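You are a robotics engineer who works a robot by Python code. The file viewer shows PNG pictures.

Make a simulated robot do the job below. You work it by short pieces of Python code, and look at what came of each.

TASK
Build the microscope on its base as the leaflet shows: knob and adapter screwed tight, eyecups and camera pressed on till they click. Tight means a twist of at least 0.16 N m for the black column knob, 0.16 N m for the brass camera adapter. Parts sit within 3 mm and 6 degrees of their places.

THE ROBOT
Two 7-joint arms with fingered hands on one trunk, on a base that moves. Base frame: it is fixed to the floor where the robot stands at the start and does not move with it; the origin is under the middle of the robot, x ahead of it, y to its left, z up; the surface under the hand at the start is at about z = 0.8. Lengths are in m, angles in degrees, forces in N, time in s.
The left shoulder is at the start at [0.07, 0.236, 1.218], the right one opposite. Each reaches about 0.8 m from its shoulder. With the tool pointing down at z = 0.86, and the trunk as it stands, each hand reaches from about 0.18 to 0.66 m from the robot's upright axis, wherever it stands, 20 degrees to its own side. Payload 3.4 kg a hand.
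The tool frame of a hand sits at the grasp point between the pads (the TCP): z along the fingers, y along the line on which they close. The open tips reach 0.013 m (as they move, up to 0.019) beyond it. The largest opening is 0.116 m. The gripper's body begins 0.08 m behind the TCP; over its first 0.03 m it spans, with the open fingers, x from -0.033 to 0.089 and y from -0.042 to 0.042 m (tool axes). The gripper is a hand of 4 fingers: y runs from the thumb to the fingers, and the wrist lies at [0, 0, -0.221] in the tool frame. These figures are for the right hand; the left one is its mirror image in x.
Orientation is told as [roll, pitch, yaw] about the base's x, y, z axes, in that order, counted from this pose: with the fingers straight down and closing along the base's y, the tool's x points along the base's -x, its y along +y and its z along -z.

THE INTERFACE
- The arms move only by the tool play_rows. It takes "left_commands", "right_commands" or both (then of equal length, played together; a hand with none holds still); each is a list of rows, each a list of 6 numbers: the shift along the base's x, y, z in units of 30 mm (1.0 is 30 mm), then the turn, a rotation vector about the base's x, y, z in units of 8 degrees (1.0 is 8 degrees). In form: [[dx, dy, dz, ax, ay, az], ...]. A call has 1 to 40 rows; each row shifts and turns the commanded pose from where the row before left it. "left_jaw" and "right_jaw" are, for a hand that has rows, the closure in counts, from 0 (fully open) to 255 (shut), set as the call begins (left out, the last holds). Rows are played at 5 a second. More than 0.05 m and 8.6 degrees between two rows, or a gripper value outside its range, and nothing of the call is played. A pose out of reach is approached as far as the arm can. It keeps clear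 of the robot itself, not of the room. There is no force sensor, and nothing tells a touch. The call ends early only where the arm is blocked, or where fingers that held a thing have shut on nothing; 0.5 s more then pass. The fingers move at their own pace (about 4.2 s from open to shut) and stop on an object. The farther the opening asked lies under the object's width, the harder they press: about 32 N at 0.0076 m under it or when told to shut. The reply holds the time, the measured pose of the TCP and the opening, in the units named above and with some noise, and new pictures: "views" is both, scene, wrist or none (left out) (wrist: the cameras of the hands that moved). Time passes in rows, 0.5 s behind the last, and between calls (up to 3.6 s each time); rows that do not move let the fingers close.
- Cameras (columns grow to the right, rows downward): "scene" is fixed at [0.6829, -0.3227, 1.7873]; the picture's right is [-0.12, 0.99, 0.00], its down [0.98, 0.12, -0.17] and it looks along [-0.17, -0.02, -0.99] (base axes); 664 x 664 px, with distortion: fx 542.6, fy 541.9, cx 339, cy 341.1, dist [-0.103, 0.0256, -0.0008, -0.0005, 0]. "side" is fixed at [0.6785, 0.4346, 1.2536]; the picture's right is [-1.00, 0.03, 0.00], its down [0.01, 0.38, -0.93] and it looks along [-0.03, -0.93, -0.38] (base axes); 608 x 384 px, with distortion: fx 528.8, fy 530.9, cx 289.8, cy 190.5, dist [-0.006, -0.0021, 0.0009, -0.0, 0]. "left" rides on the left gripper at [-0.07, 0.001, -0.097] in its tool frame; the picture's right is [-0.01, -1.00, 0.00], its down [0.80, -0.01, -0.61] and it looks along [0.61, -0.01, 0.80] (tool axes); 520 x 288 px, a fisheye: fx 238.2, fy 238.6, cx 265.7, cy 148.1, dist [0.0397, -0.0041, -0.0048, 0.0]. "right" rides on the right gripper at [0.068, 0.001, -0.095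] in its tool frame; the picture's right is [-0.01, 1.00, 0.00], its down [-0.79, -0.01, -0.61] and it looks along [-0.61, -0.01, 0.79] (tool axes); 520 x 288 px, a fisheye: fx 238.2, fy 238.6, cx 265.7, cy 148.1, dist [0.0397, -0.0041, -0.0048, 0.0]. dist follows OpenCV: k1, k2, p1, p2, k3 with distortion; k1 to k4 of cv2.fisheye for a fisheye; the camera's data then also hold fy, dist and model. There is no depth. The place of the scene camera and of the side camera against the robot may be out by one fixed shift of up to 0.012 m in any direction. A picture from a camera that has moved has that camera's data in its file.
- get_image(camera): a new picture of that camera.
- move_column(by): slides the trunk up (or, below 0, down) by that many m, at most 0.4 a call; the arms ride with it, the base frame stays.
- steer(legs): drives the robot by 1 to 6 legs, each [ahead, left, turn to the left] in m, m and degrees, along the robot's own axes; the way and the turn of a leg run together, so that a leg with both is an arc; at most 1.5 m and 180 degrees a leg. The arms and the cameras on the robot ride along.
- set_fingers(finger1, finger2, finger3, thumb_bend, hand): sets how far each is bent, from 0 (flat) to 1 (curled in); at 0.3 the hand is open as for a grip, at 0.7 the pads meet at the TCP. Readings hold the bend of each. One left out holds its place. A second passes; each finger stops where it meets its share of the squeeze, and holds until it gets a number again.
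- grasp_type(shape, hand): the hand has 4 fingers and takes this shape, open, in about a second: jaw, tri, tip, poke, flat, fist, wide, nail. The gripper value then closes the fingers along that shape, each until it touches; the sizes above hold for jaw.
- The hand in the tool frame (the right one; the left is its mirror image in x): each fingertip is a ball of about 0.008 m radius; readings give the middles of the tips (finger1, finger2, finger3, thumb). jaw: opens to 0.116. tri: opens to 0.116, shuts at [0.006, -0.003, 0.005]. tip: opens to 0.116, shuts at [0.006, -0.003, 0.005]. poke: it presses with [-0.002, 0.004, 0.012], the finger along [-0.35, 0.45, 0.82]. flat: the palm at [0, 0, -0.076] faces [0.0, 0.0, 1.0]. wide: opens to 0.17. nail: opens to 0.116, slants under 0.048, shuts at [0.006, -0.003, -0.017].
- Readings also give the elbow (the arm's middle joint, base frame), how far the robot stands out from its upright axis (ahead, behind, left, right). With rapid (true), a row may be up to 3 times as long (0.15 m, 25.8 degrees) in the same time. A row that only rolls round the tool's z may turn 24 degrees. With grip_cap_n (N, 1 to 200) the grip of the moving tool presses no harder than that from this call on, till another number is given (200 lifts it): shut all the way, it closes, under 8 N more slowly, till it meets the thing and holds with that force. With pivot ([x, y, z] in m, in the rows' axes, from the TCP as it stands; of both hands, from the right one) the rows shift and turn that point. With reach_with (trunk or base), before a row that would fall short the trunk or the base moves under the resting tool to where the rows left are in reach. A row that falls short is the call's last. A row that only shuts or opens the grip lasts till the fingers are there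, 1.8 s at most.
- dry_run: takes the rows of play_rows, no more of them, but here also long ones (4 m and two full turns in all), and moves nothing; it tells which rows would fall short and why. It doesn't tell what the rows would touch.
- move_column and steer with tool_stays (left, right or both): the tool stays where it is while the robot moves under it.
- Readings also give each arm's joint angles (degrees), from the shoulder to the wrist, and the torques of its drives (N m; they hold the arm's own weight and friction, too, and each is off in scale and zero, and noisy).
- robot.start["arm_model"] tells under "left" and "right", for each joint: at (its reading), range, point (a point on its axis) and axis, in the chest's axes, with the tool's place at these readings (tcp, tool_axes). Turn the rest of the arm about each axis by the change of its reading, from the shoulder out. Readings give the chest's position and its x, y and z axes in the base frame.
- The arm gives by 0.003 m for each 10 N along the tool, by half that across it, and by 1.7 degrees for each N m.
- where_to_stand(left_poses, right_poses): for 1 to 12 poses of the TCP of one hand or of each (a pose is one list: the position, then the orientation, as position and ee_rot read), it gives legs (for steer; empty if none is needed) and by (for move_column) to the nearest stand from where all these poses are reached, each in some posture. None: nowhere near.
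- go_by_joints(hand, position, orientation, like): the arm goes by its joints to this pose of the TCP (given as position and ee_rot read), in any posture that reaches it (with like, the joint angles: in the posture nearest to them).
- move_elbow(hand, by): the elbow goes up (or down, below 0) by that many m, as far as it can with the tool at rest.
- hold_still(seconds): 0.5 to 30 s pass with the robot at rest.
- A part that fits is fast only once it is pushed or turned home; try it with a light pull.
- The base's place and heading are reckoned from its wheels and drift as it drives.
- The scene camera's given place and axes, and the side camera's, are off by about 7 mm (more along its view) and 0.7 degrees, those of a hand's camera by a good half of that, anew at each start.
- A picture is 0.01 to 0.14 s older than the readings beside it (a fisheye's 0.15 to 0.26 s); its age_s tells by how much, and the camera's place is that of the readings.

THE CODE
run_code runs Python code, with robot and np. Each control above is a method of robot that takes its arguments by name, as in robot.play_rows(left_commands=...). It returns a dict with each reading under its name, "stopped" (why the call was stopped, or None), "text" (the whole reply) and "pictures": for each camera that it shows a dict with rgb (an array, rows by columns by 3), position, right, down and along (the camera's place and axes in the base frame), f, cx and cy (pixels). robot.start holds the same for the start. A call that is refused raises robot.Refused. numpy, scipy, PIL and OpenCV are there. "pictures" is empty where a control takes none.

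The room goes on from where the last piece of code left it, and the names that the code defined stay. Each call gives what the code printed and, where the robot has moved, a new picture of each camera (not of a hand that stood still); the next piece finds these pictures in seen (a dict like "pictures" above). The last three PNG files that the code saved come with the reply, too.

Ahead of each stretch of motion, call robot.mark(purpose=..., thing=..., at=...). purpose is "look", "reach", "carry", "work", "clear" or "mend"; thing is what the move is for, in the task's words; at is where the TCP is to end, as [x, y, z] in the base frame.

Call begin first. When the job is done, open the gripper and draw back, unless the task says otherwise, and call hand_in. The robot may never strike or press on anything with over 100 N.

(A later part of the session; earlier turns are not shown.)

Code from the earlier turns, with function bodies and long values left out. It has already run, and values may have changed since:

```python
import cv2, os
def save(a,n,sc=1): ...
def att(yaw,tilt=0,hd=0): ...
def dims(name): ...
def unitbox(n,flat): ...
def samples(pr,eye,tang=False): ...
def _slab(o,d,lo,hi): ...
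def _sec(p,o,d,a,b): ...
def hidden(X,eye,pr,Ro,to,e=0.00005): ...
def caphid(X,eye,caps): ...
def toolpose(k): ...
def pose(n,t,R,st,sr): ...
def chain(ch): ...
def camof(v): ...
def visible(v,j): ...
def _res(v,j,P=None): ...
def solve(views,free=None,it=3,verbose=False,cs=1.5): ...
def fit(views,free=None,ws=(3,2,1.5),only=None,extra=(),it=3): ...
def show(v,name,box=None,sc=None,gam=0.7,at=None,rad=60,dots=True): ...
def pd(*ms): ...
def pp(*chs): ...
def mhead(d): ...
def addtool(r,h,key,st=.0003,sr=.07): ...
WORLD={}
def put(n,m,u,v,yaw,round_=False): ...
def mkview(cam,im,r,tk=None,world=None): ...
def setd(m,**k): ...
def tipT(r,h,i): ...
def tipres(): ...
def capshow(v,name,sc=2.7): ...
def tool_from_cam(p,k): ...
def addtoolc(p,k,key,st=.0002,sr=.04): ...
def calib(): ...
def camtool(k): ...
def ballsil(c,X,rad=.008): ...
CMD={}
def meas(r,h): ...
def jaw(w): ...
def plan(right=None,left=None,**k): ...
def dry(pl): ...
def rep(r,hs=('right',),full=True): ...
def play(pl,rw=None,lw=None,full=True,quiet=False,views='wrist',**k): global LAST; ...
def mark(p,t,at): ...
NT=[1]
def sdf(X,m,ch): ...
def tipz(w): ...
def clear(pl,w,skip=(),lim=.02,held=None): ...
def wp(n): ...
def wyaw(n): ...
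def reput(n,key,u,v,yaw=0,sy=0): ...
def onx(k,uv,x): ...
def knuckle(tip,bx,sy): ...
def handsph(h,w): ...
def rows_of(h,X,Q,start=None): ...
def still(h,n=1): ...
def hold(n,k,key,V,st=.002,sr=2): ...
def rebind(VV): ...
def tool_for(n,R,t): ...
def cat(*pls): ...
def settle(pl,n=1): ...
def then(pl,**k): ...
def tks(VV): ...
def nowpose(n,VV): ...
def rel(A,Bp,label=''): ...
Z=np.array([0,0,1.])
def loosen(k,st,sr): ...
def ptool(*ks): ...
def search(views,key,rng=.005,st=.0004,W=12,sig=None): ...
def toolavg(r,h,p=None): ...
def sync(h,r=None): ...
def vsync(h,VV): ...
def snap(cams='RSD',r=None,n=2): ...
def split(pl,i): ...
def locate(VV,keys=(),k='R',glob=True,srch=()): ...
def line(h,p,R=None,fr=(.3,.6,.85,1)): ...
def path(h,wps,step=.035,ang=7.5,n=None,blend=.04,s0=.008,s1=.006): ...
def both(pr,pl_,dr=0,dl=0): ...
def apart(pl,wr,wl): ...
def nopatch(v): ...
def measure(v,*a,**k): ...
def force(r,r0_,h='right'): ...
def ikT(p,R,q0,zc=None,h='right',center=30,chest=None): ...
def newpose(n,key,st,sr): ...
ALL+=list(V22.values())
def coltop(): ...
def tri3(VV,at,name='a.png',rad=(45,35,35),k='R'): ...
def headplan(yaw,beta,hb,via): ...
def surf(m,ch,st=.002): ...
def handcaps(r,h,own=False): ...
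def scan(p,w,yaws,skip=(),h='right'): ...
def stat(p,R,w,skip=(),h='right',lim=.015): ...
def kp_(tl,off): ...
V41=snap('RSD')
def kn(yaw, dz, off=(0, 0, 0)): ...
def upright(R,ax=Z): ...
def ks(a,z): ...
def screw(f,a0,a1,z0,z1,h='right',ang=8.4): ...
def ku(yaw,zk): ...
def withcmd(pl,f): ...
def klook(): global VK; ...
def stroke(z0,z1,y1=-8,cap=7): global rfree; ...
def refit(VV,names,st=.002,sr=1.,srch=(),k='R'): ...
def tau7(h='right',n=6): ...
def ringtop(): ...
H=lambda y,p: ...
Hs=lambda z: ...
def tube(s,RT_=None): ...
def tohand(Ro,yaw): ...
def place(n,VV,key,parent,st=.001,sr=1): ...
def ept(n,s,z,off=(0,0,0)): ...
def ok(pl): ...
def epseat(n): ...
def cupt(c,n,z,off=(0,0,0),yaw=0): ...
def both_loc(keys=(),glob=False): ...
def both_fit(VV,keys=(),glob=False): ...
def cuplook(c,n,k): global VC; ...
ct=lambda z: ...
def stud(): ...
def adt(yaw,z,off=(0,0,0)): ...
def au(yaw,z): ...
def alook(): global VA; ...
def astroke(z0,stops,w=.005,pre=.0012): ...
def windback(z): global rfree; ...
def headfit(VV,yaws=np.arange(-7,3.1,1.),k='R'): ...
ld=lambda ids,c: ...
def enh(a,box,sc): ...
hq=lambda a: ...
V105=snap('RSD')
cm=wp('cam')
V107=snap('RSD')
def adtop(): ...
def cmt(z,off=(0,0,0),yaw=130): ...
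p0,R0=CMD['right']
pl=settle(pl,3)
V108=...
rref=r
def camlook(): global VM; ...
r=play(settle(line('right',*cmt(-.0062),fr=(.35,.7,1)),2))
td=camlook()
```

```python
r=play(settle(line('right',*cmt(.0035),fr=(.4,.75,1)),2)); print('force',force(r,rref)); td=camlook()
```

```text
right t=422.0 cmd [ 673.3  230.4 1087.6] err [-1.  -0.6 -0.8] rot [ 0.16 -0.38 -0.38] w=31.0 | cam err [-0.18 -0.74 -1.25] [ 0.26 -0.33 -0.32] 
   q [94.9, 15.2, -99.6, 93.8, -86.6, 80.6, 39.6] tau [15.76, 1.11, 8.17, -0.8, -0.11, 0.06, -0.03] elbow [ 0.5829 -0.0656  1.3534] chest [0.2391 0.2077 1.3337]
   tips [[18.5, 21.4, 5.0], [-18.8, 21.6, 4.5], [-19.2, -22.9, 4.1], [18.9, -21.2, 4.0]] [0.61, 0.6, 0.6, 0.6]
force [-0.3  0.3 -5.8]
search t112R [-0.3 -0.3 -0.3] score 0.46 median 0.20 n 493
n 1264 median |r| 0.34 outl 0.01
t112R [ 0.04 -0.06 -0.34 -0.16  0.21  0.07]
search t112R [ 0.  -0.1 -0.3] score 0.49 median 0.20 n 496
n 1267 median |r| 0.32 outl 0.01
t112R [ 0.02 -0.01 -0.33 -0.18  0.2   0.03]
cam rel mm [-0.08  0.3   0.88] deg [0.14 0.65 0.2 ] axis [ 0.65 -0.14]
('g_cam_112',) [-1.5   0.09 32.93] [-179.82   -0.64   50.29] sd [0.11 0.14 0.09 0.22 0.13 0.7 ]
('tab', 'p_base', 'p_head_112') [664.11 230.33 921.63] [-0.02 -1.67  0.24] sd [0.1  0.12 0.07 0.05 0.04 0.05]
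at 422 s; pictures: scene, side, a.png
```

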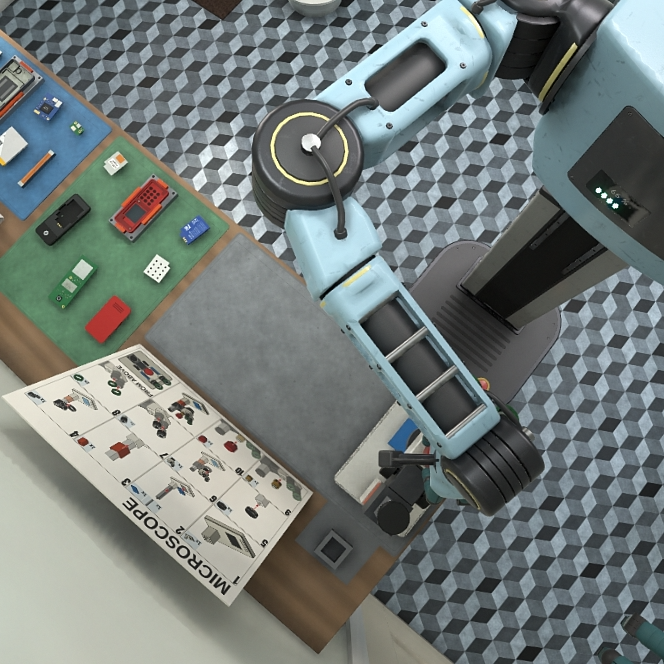

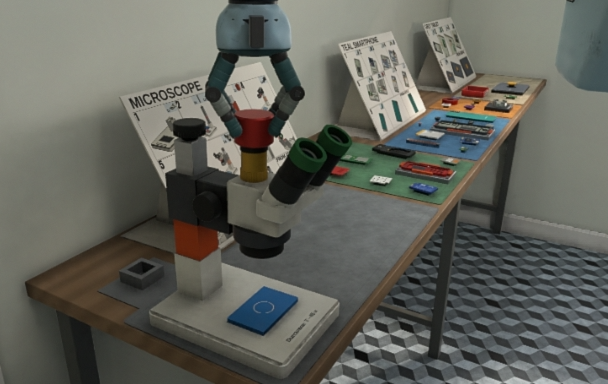

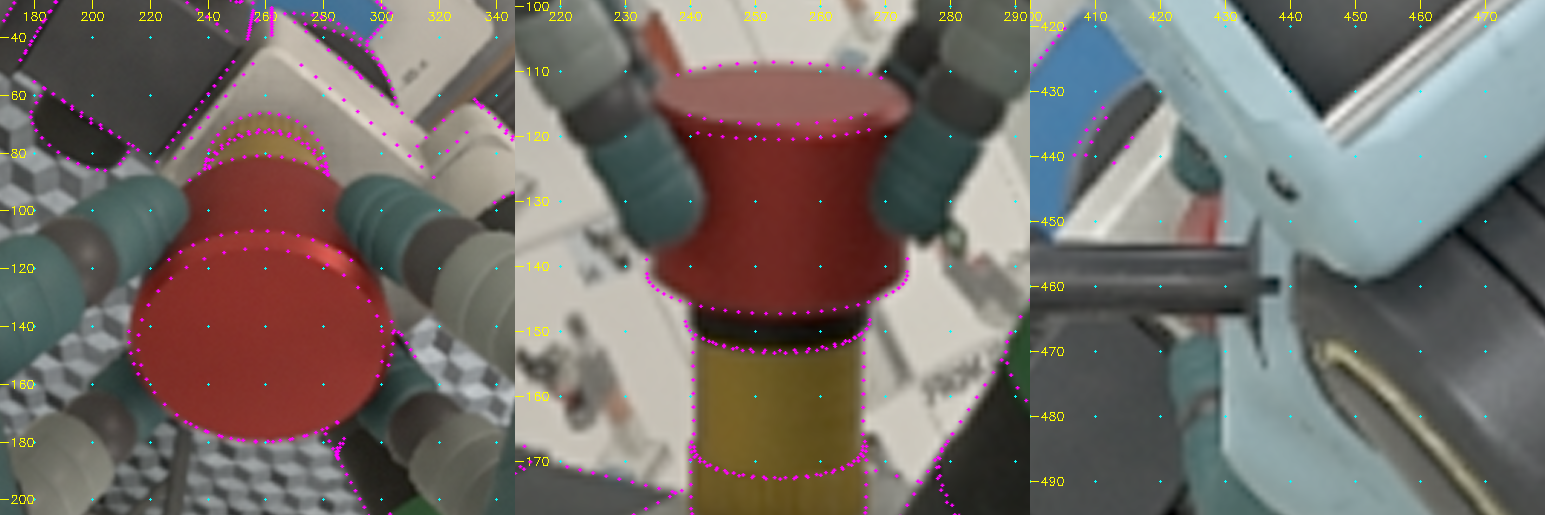

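```python
p0,R0=CMD['right']
r=play(settle(line('right',p0+[.0006,0,-.0035],R0,fr=(.6,1)),1),full=False); print('force',force(r,rref))
pose('p_cam_on',[0,0,dims('adp').h+.0009],np.eye(3),.0005,.5); WORLD['cam']=('cam',WORLD['adp'][1]+('p_cam_on',))
p0,R0=CMD['right']
pl=line('right',p0+Z*.001,R0,fr=(.4,.7,1))
pl=then(pl,right=[(p0+Z*.05,att(130)),((.675,.15,1.165),att(130)),((.67,.03,1.17),att(130))],step=.03,s0=.006,s1=.008); pl=settle(pl,2); clear(pl,.052)
if ok(pl):
    mark('clear','camera',pl['right'][0][-1]); r=play(pl,rw=.056)
    VF=snap('RLSD',n=3)
    for k in 'RL': loosen(VF['R']['tk'][k],.002,.4)
    search([VF['L']],VF['R']['tk']['L'],.005,.0004)
    ks_=refit(VF,['col','collar','car','plate','knob','head','ep1','ep2','cup1','cup2','adp','cam'],.001,1.); locate(VF,ks_,glob=True)
    Bs=chain(WORLD['base'][1]); pp(WORLD['base'][1])
    for n in ('col','plate','collar','car','knob','head','adp','cam'): rel(chain(WORLD[n][1]),Bs,n+' in base')
    rel(chain(WORLD['knob'][1]),coltop(),'knob/col'); rel(chain(WORLD['head'][1]),ringtop(),'head/ring'); rel(chain(WORLD['ep1'][1]),tube(-1),'ep1'); rel(chain(WORLD['ep2'][1]),tube(1),'ep2')
    rel(chain(WORLD['cup2'][1]),epseat('ep1'),'cup2'); rel(chain(WORLD['cup1'][1]),epseat('ep2'),'cup1'); rel(chain(WORLD['adp'][1]),stud(),'adp'); rel(chain(WORLD['cam'][1]),adtop(),'cam'); pd('base','collar')
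    show(VF['D'],'a.png',box=(130,90,380,384),dots=False); show(VF['S'],'b.png',box=(320,350,540,560),dots=False); show(VF['R'],'c.png',dots=False)
```

```text
right t=423.0 cmd [ 673.9  230.4 1084.1] err [-0.3  0.4  1. ] rot [ 0.23 -0.32 -0.38] w=31.0 | cam err [-0.76  0.77  1.55] [ 0.18 -0.36 -0.3 ] 
force [ 0.9 -0.   1.2]
right clear: ['cam-tip 4.2mm@5.0']
right t=428.6 cmd [ 670.   30. 1170.] err [-0.2 -1.  -0.4] rot [ 0.13 -0.15 -0.4 ] w=56.5 | cam err [-0.42 -0.7   0.16] [ 0.2  -0.3  -0.23] 
   q [103.1, 53.8, -95.0, 114.1, -81.0, 91.6, 22.2] tau [9.51, -1.35, 6.99, -1.11, -0.07, 0.15, -0.05] elbow [ 0.4958 -0.2269  1.3791] chest [0.2374 0.2076 1.3381]
   tips [[19.1, 36.1, 4.4], [-19.0, 36.9, 5.7], [-19.1, -36.7, 3.9], [19.2, -37.0, 4.1]] [0.51, 0.51, 0.5, 0.5]
search t113L [-0.2 -1.4  0.6] score 0.51 median 0.21 n 929
search t113R [-0.3  0.6  0.6] score 0.48 median 0.26 n 728
n 4143 median |r| 0.33 outl 0.01
t113R [-0.34 -0.43 -0.65  0.35  0.04 -0.17]
search t113R [-0.3 -0.4 -0.6] score 0.50 median 0.27 n 776
n 4167 median |r| 0.33 outl 0.01
n 105197 median |r| 0.29 outl 0.01
t113R [-0.35 -0.4  -0.71  0.36  0.04 -0.17]
('tab', 'p_base') [772.49 232.83 802.87] [-0.    0.    1.07] sd [0.17 0.16 0.   0.   0.   0.04]
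col in base rel mm [ 2.7   0.98 20.34] deg [ 0.27 -1.08 -1.27] axis [-1.08 -0.26]
plate in base rel mm [-108.87   -1.83   18.59] deg [-0.02  0.58  0.1 ] axis [0.58 0.02]
collar in base rel mm [ 0.07 -0.44 82.45] deg [-0.65  0.07  0.57] axis [0.07 0.65]
car in base rel mm [ -0.28   0.38 139.13] deg [ 0.21 -0.73  0.28] axis [-0.73 -0.22]
knob in base rel mm [ -0.97   0.75 249.06] deg [ 1.75 -1.64 -1.01] axis [-1.65 -1.73]
head in base rel mm [-108.93   -0.17  118.15] deg [-0.06 -1.07 -0.78] axis [-1.07  0.07]
adp in base rel mm [-98.65   0.05 212.4 ] deg [ 0.01 -0.91 -0.77] axis [-0.91 -0.  ]
cam in base rel mm [-99.35  -0.18 249.51] deg [-0.15 -0.93 -0.76] axis [-0.93  0.15]
knob/col rel mm [0.63 0.83 2.01] deg [ 1.48 -0.54  0.25] axis [-0.54 -1.48]
head/ring rel mm [  0.46  -0.1  -38.99] deg [-0.28 -0.34 -1.05] axis [-0.34  0.28]
ep1 rel mm [ -0.56   0.7  -21.7 ] deg [1.11 0.52 0.5 ] axis [ 0.52 -1.11]
ep2 rel mm [  0.93   1.03 -21.58] deg [ 1.29 -1.5  -0.1 ] axis [-1.51 -1.29]
cup2 rel mm [-0.2   0.16  0.3 ] deg [-0.75 -0.38  0.  ] axis [-0.38  0.75]
cup1 rel mm [-0.11 -0.01  0.4 ] deg [-1.36  2.02  0.01] axis [2.02 1.36]
adp rel mm [0.23 0.27 0.73] deg [0.06 0.15 0.01] axis [ 0.15 -0.06]
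cam rel mm [-0.1  -0.23  0.69] deg [-0.16 -0.02  0.01] axis [-0.02  0.16]
base h=21.61(0.04) so=22.91(0.01) si=14.82(0.02) sh=84.56(0.04) px=-109.39(0.05) pa=28.78(0.03) pb=44.64(0.04)
collar a=20.90(0.01) h=54.46(0.04) i=15.10(0.01)
at 429 s; pictures: scene, right, side, a.png, b.png, c.png
```

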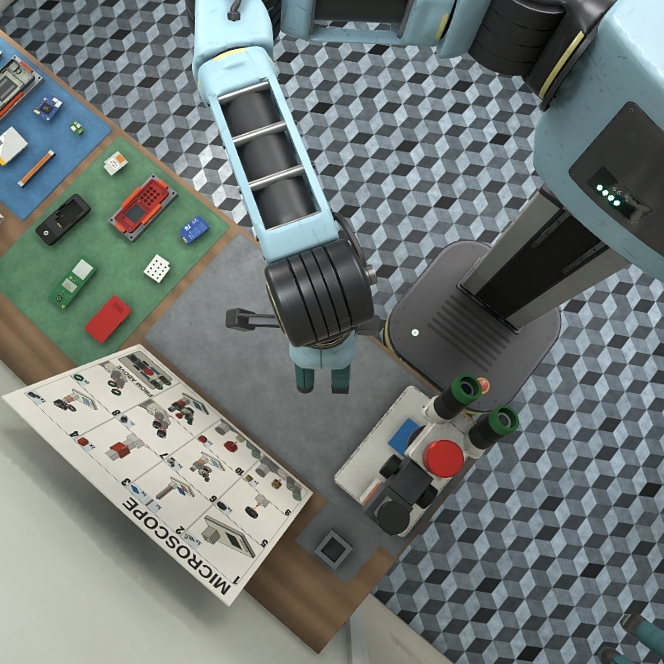

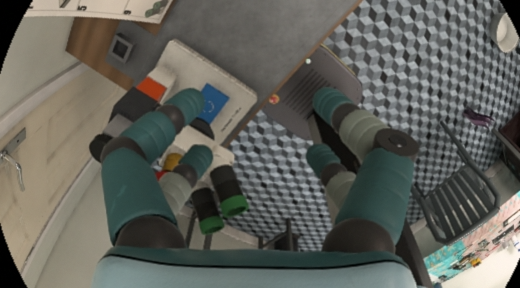

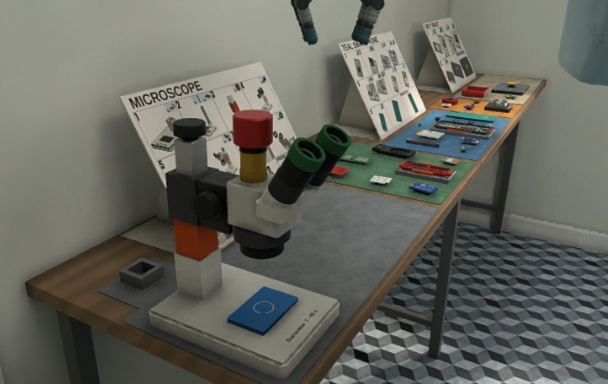

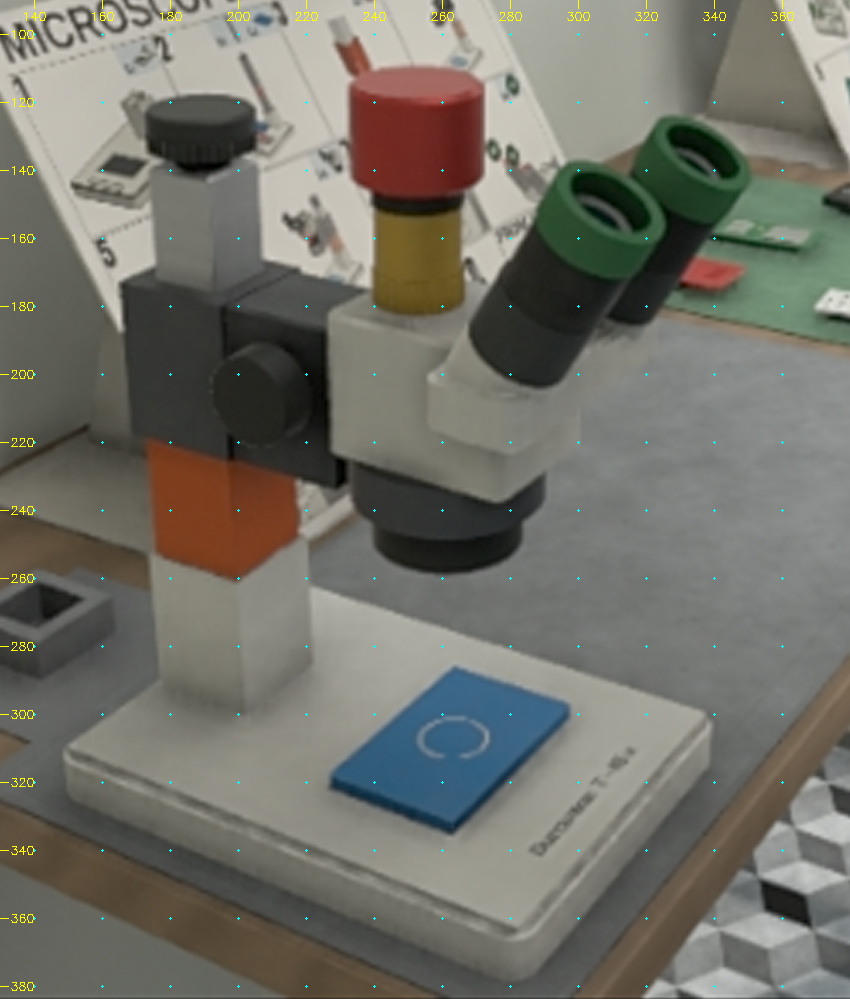

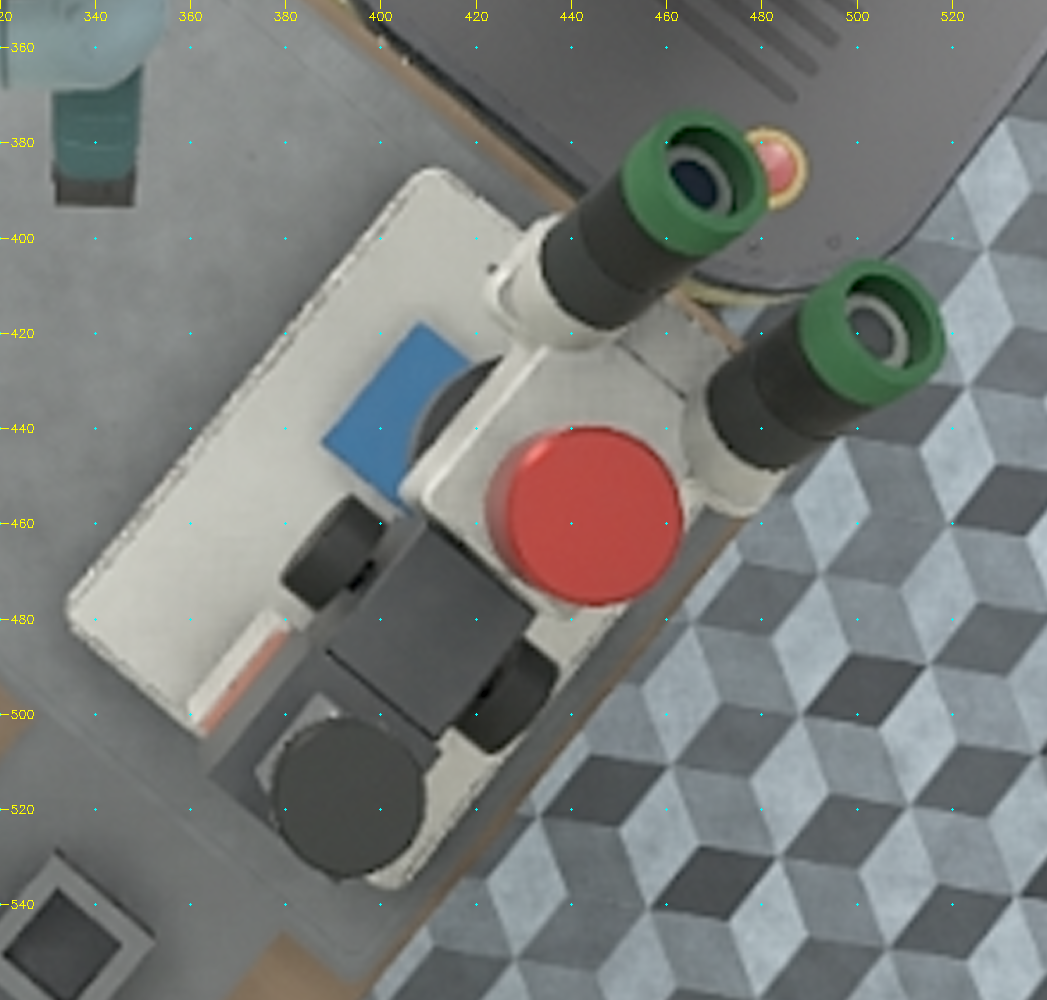

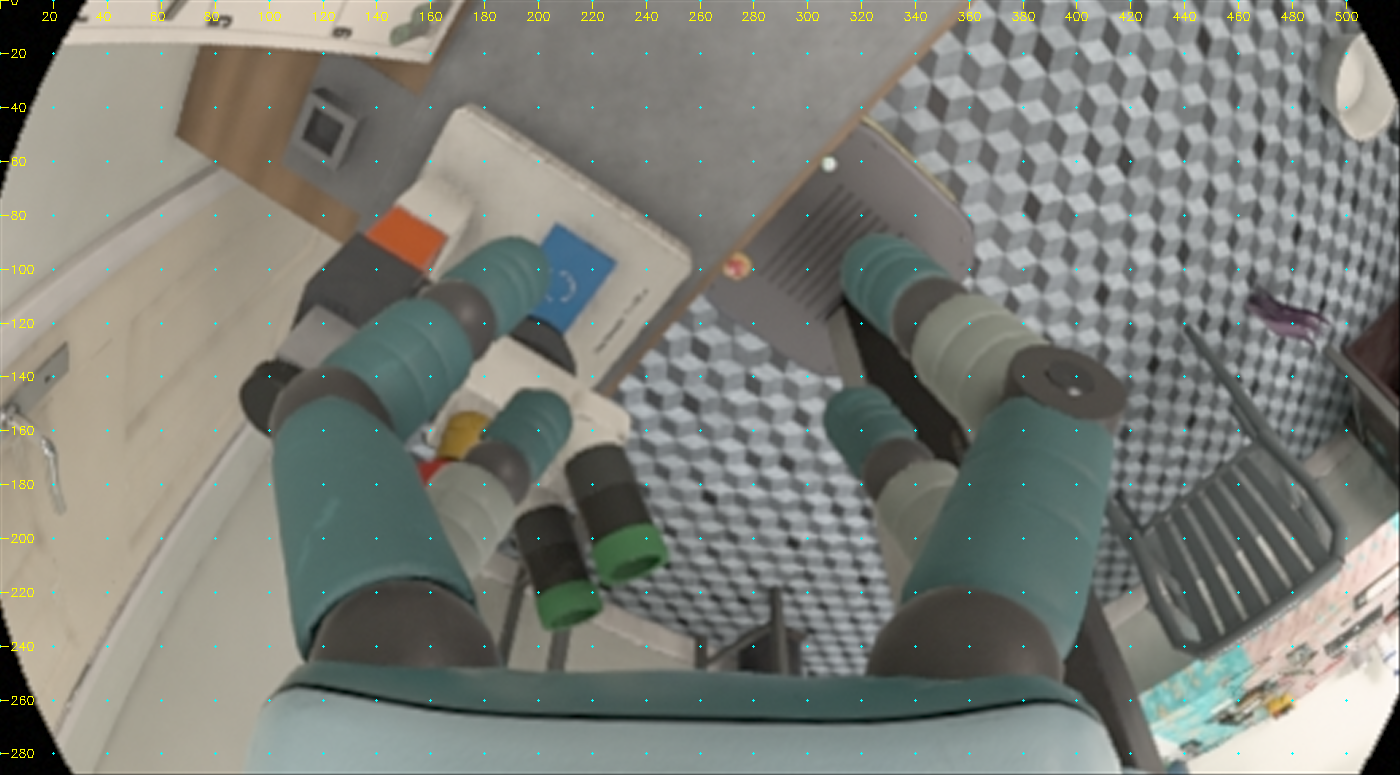

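```python
for i,v in enumerate(ALL):
    k=[ch[-1] for m,ch in v['objs'] if m=='plate']
    if v['cam']=='D': print(i,k,end=' ')
Ds=[v for v in ALL if v['cam']=='D']; Ss=[v for v in ALL if v['cam']=='S']
d4=[v for v in Ds if any(ch[-1]=='p_plate4' for m,ch in v['objs'])][0]
bx=(215,275,310,345)
save(np.vstack([np.hstack([show(Ds[0],None,box=bx,sc=7),show(d4,None,box=bx,sc=7)]),np.hstack([show(V41['D'],None,box=bx,sc=7),show(VF['D'],None,box=bx,sc=7)])]),'a.png')
def nrm(a): a=np.asarray(a,float).mean(2); return a/a[240:380,140:345].mean()*128
save(np.clip(cv2.resize(np.dstack([nrm(Ds[0]['im']),nrm(VF['D']['im']),nrm(VF['D']['im'])])[240:384,135:350],None,fx=6,fy=6,interpolation=cv2.INTER_CUBIC),0,255).astype(np.uint8),'b.png')
pc_=chain(WORLD['plate'][1])[1]
save(np.hstack([show(V105['R'],None,at=pc_,rad=48,sc=5.4)[:515,:515],show(VF['L'],None,at=pc_,rad=26,sc=10)[:515,:515],show(VF['S'],None,at=pc_+[0,-.02,0],rad=26,sc=10)[:515,:515]]),'c.png')
```

```text
1 ['p_plate'] 8 ['p_plate'] 14 ['p_plate2'] 19 ['p_plate2'] 22 ['p_plate2'] 25 ['p_plate2'] 28 ['p_plate2'] 31 ['p_plate4'] 34 ['p_plate4'] 37 ['p_plate4'] 40 ['p_plate4'] 43 ['p_plate4'] 46 ['p_plate4'] 49 ['p_plate4'] 52 ['p_plate4'] 55 ['p_plate4'] 58 ['p_plate4'] 61 ['p_plate4'] 64 ['p_plate_62'] 67 ['p_plate_62'] 70 ['p_plate_62'] 74 ['p_plate_62'] 78 ['p_plate_62'] 81 ['p_plate_62'] 84 ['p_plate_62'] 87 ['p_plate_62'] 90 ['p_plate_62'] 94 ['p_plate_62'] 98 ['p_plate_113']
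at 429 s; pictures: a.png, b.png, c.png
```

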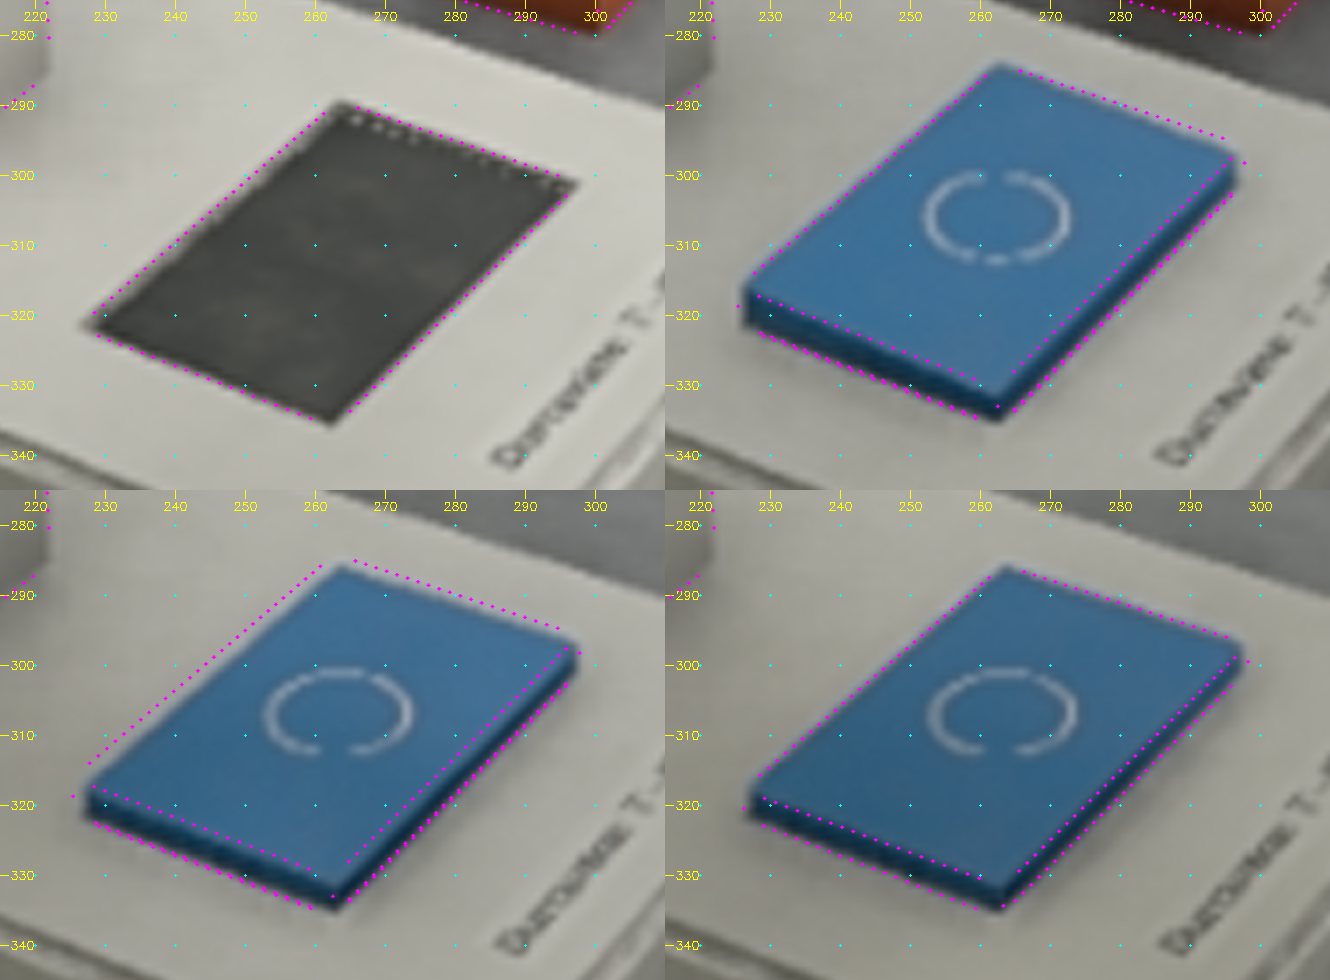

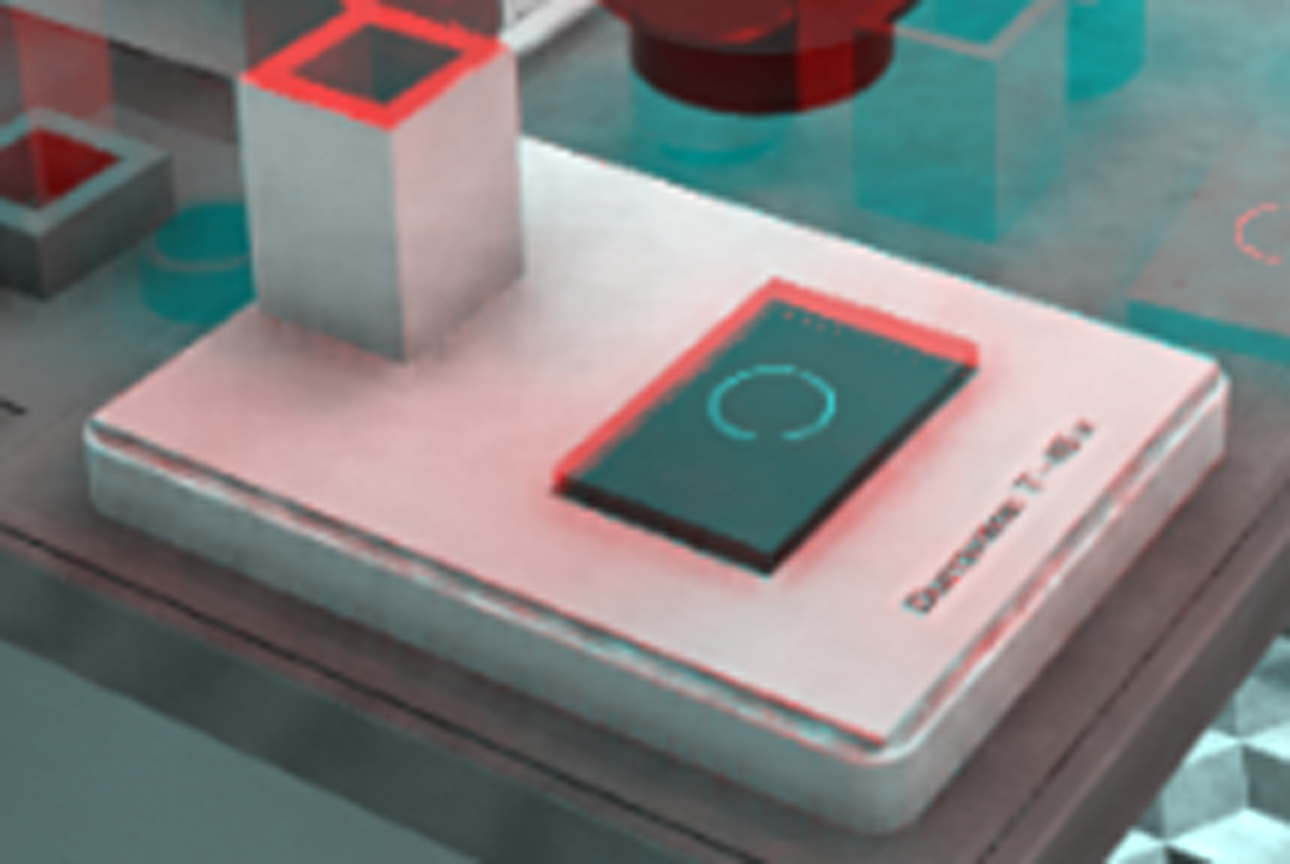

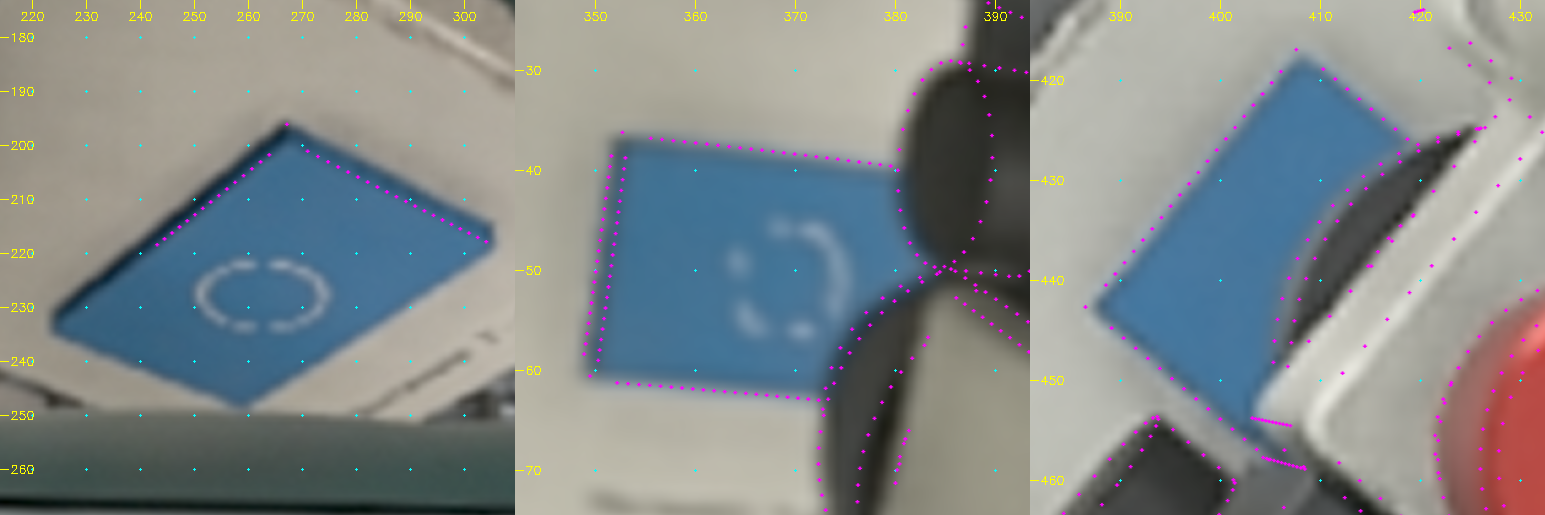

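Request:
hand_in()

```text
Handed in.
```

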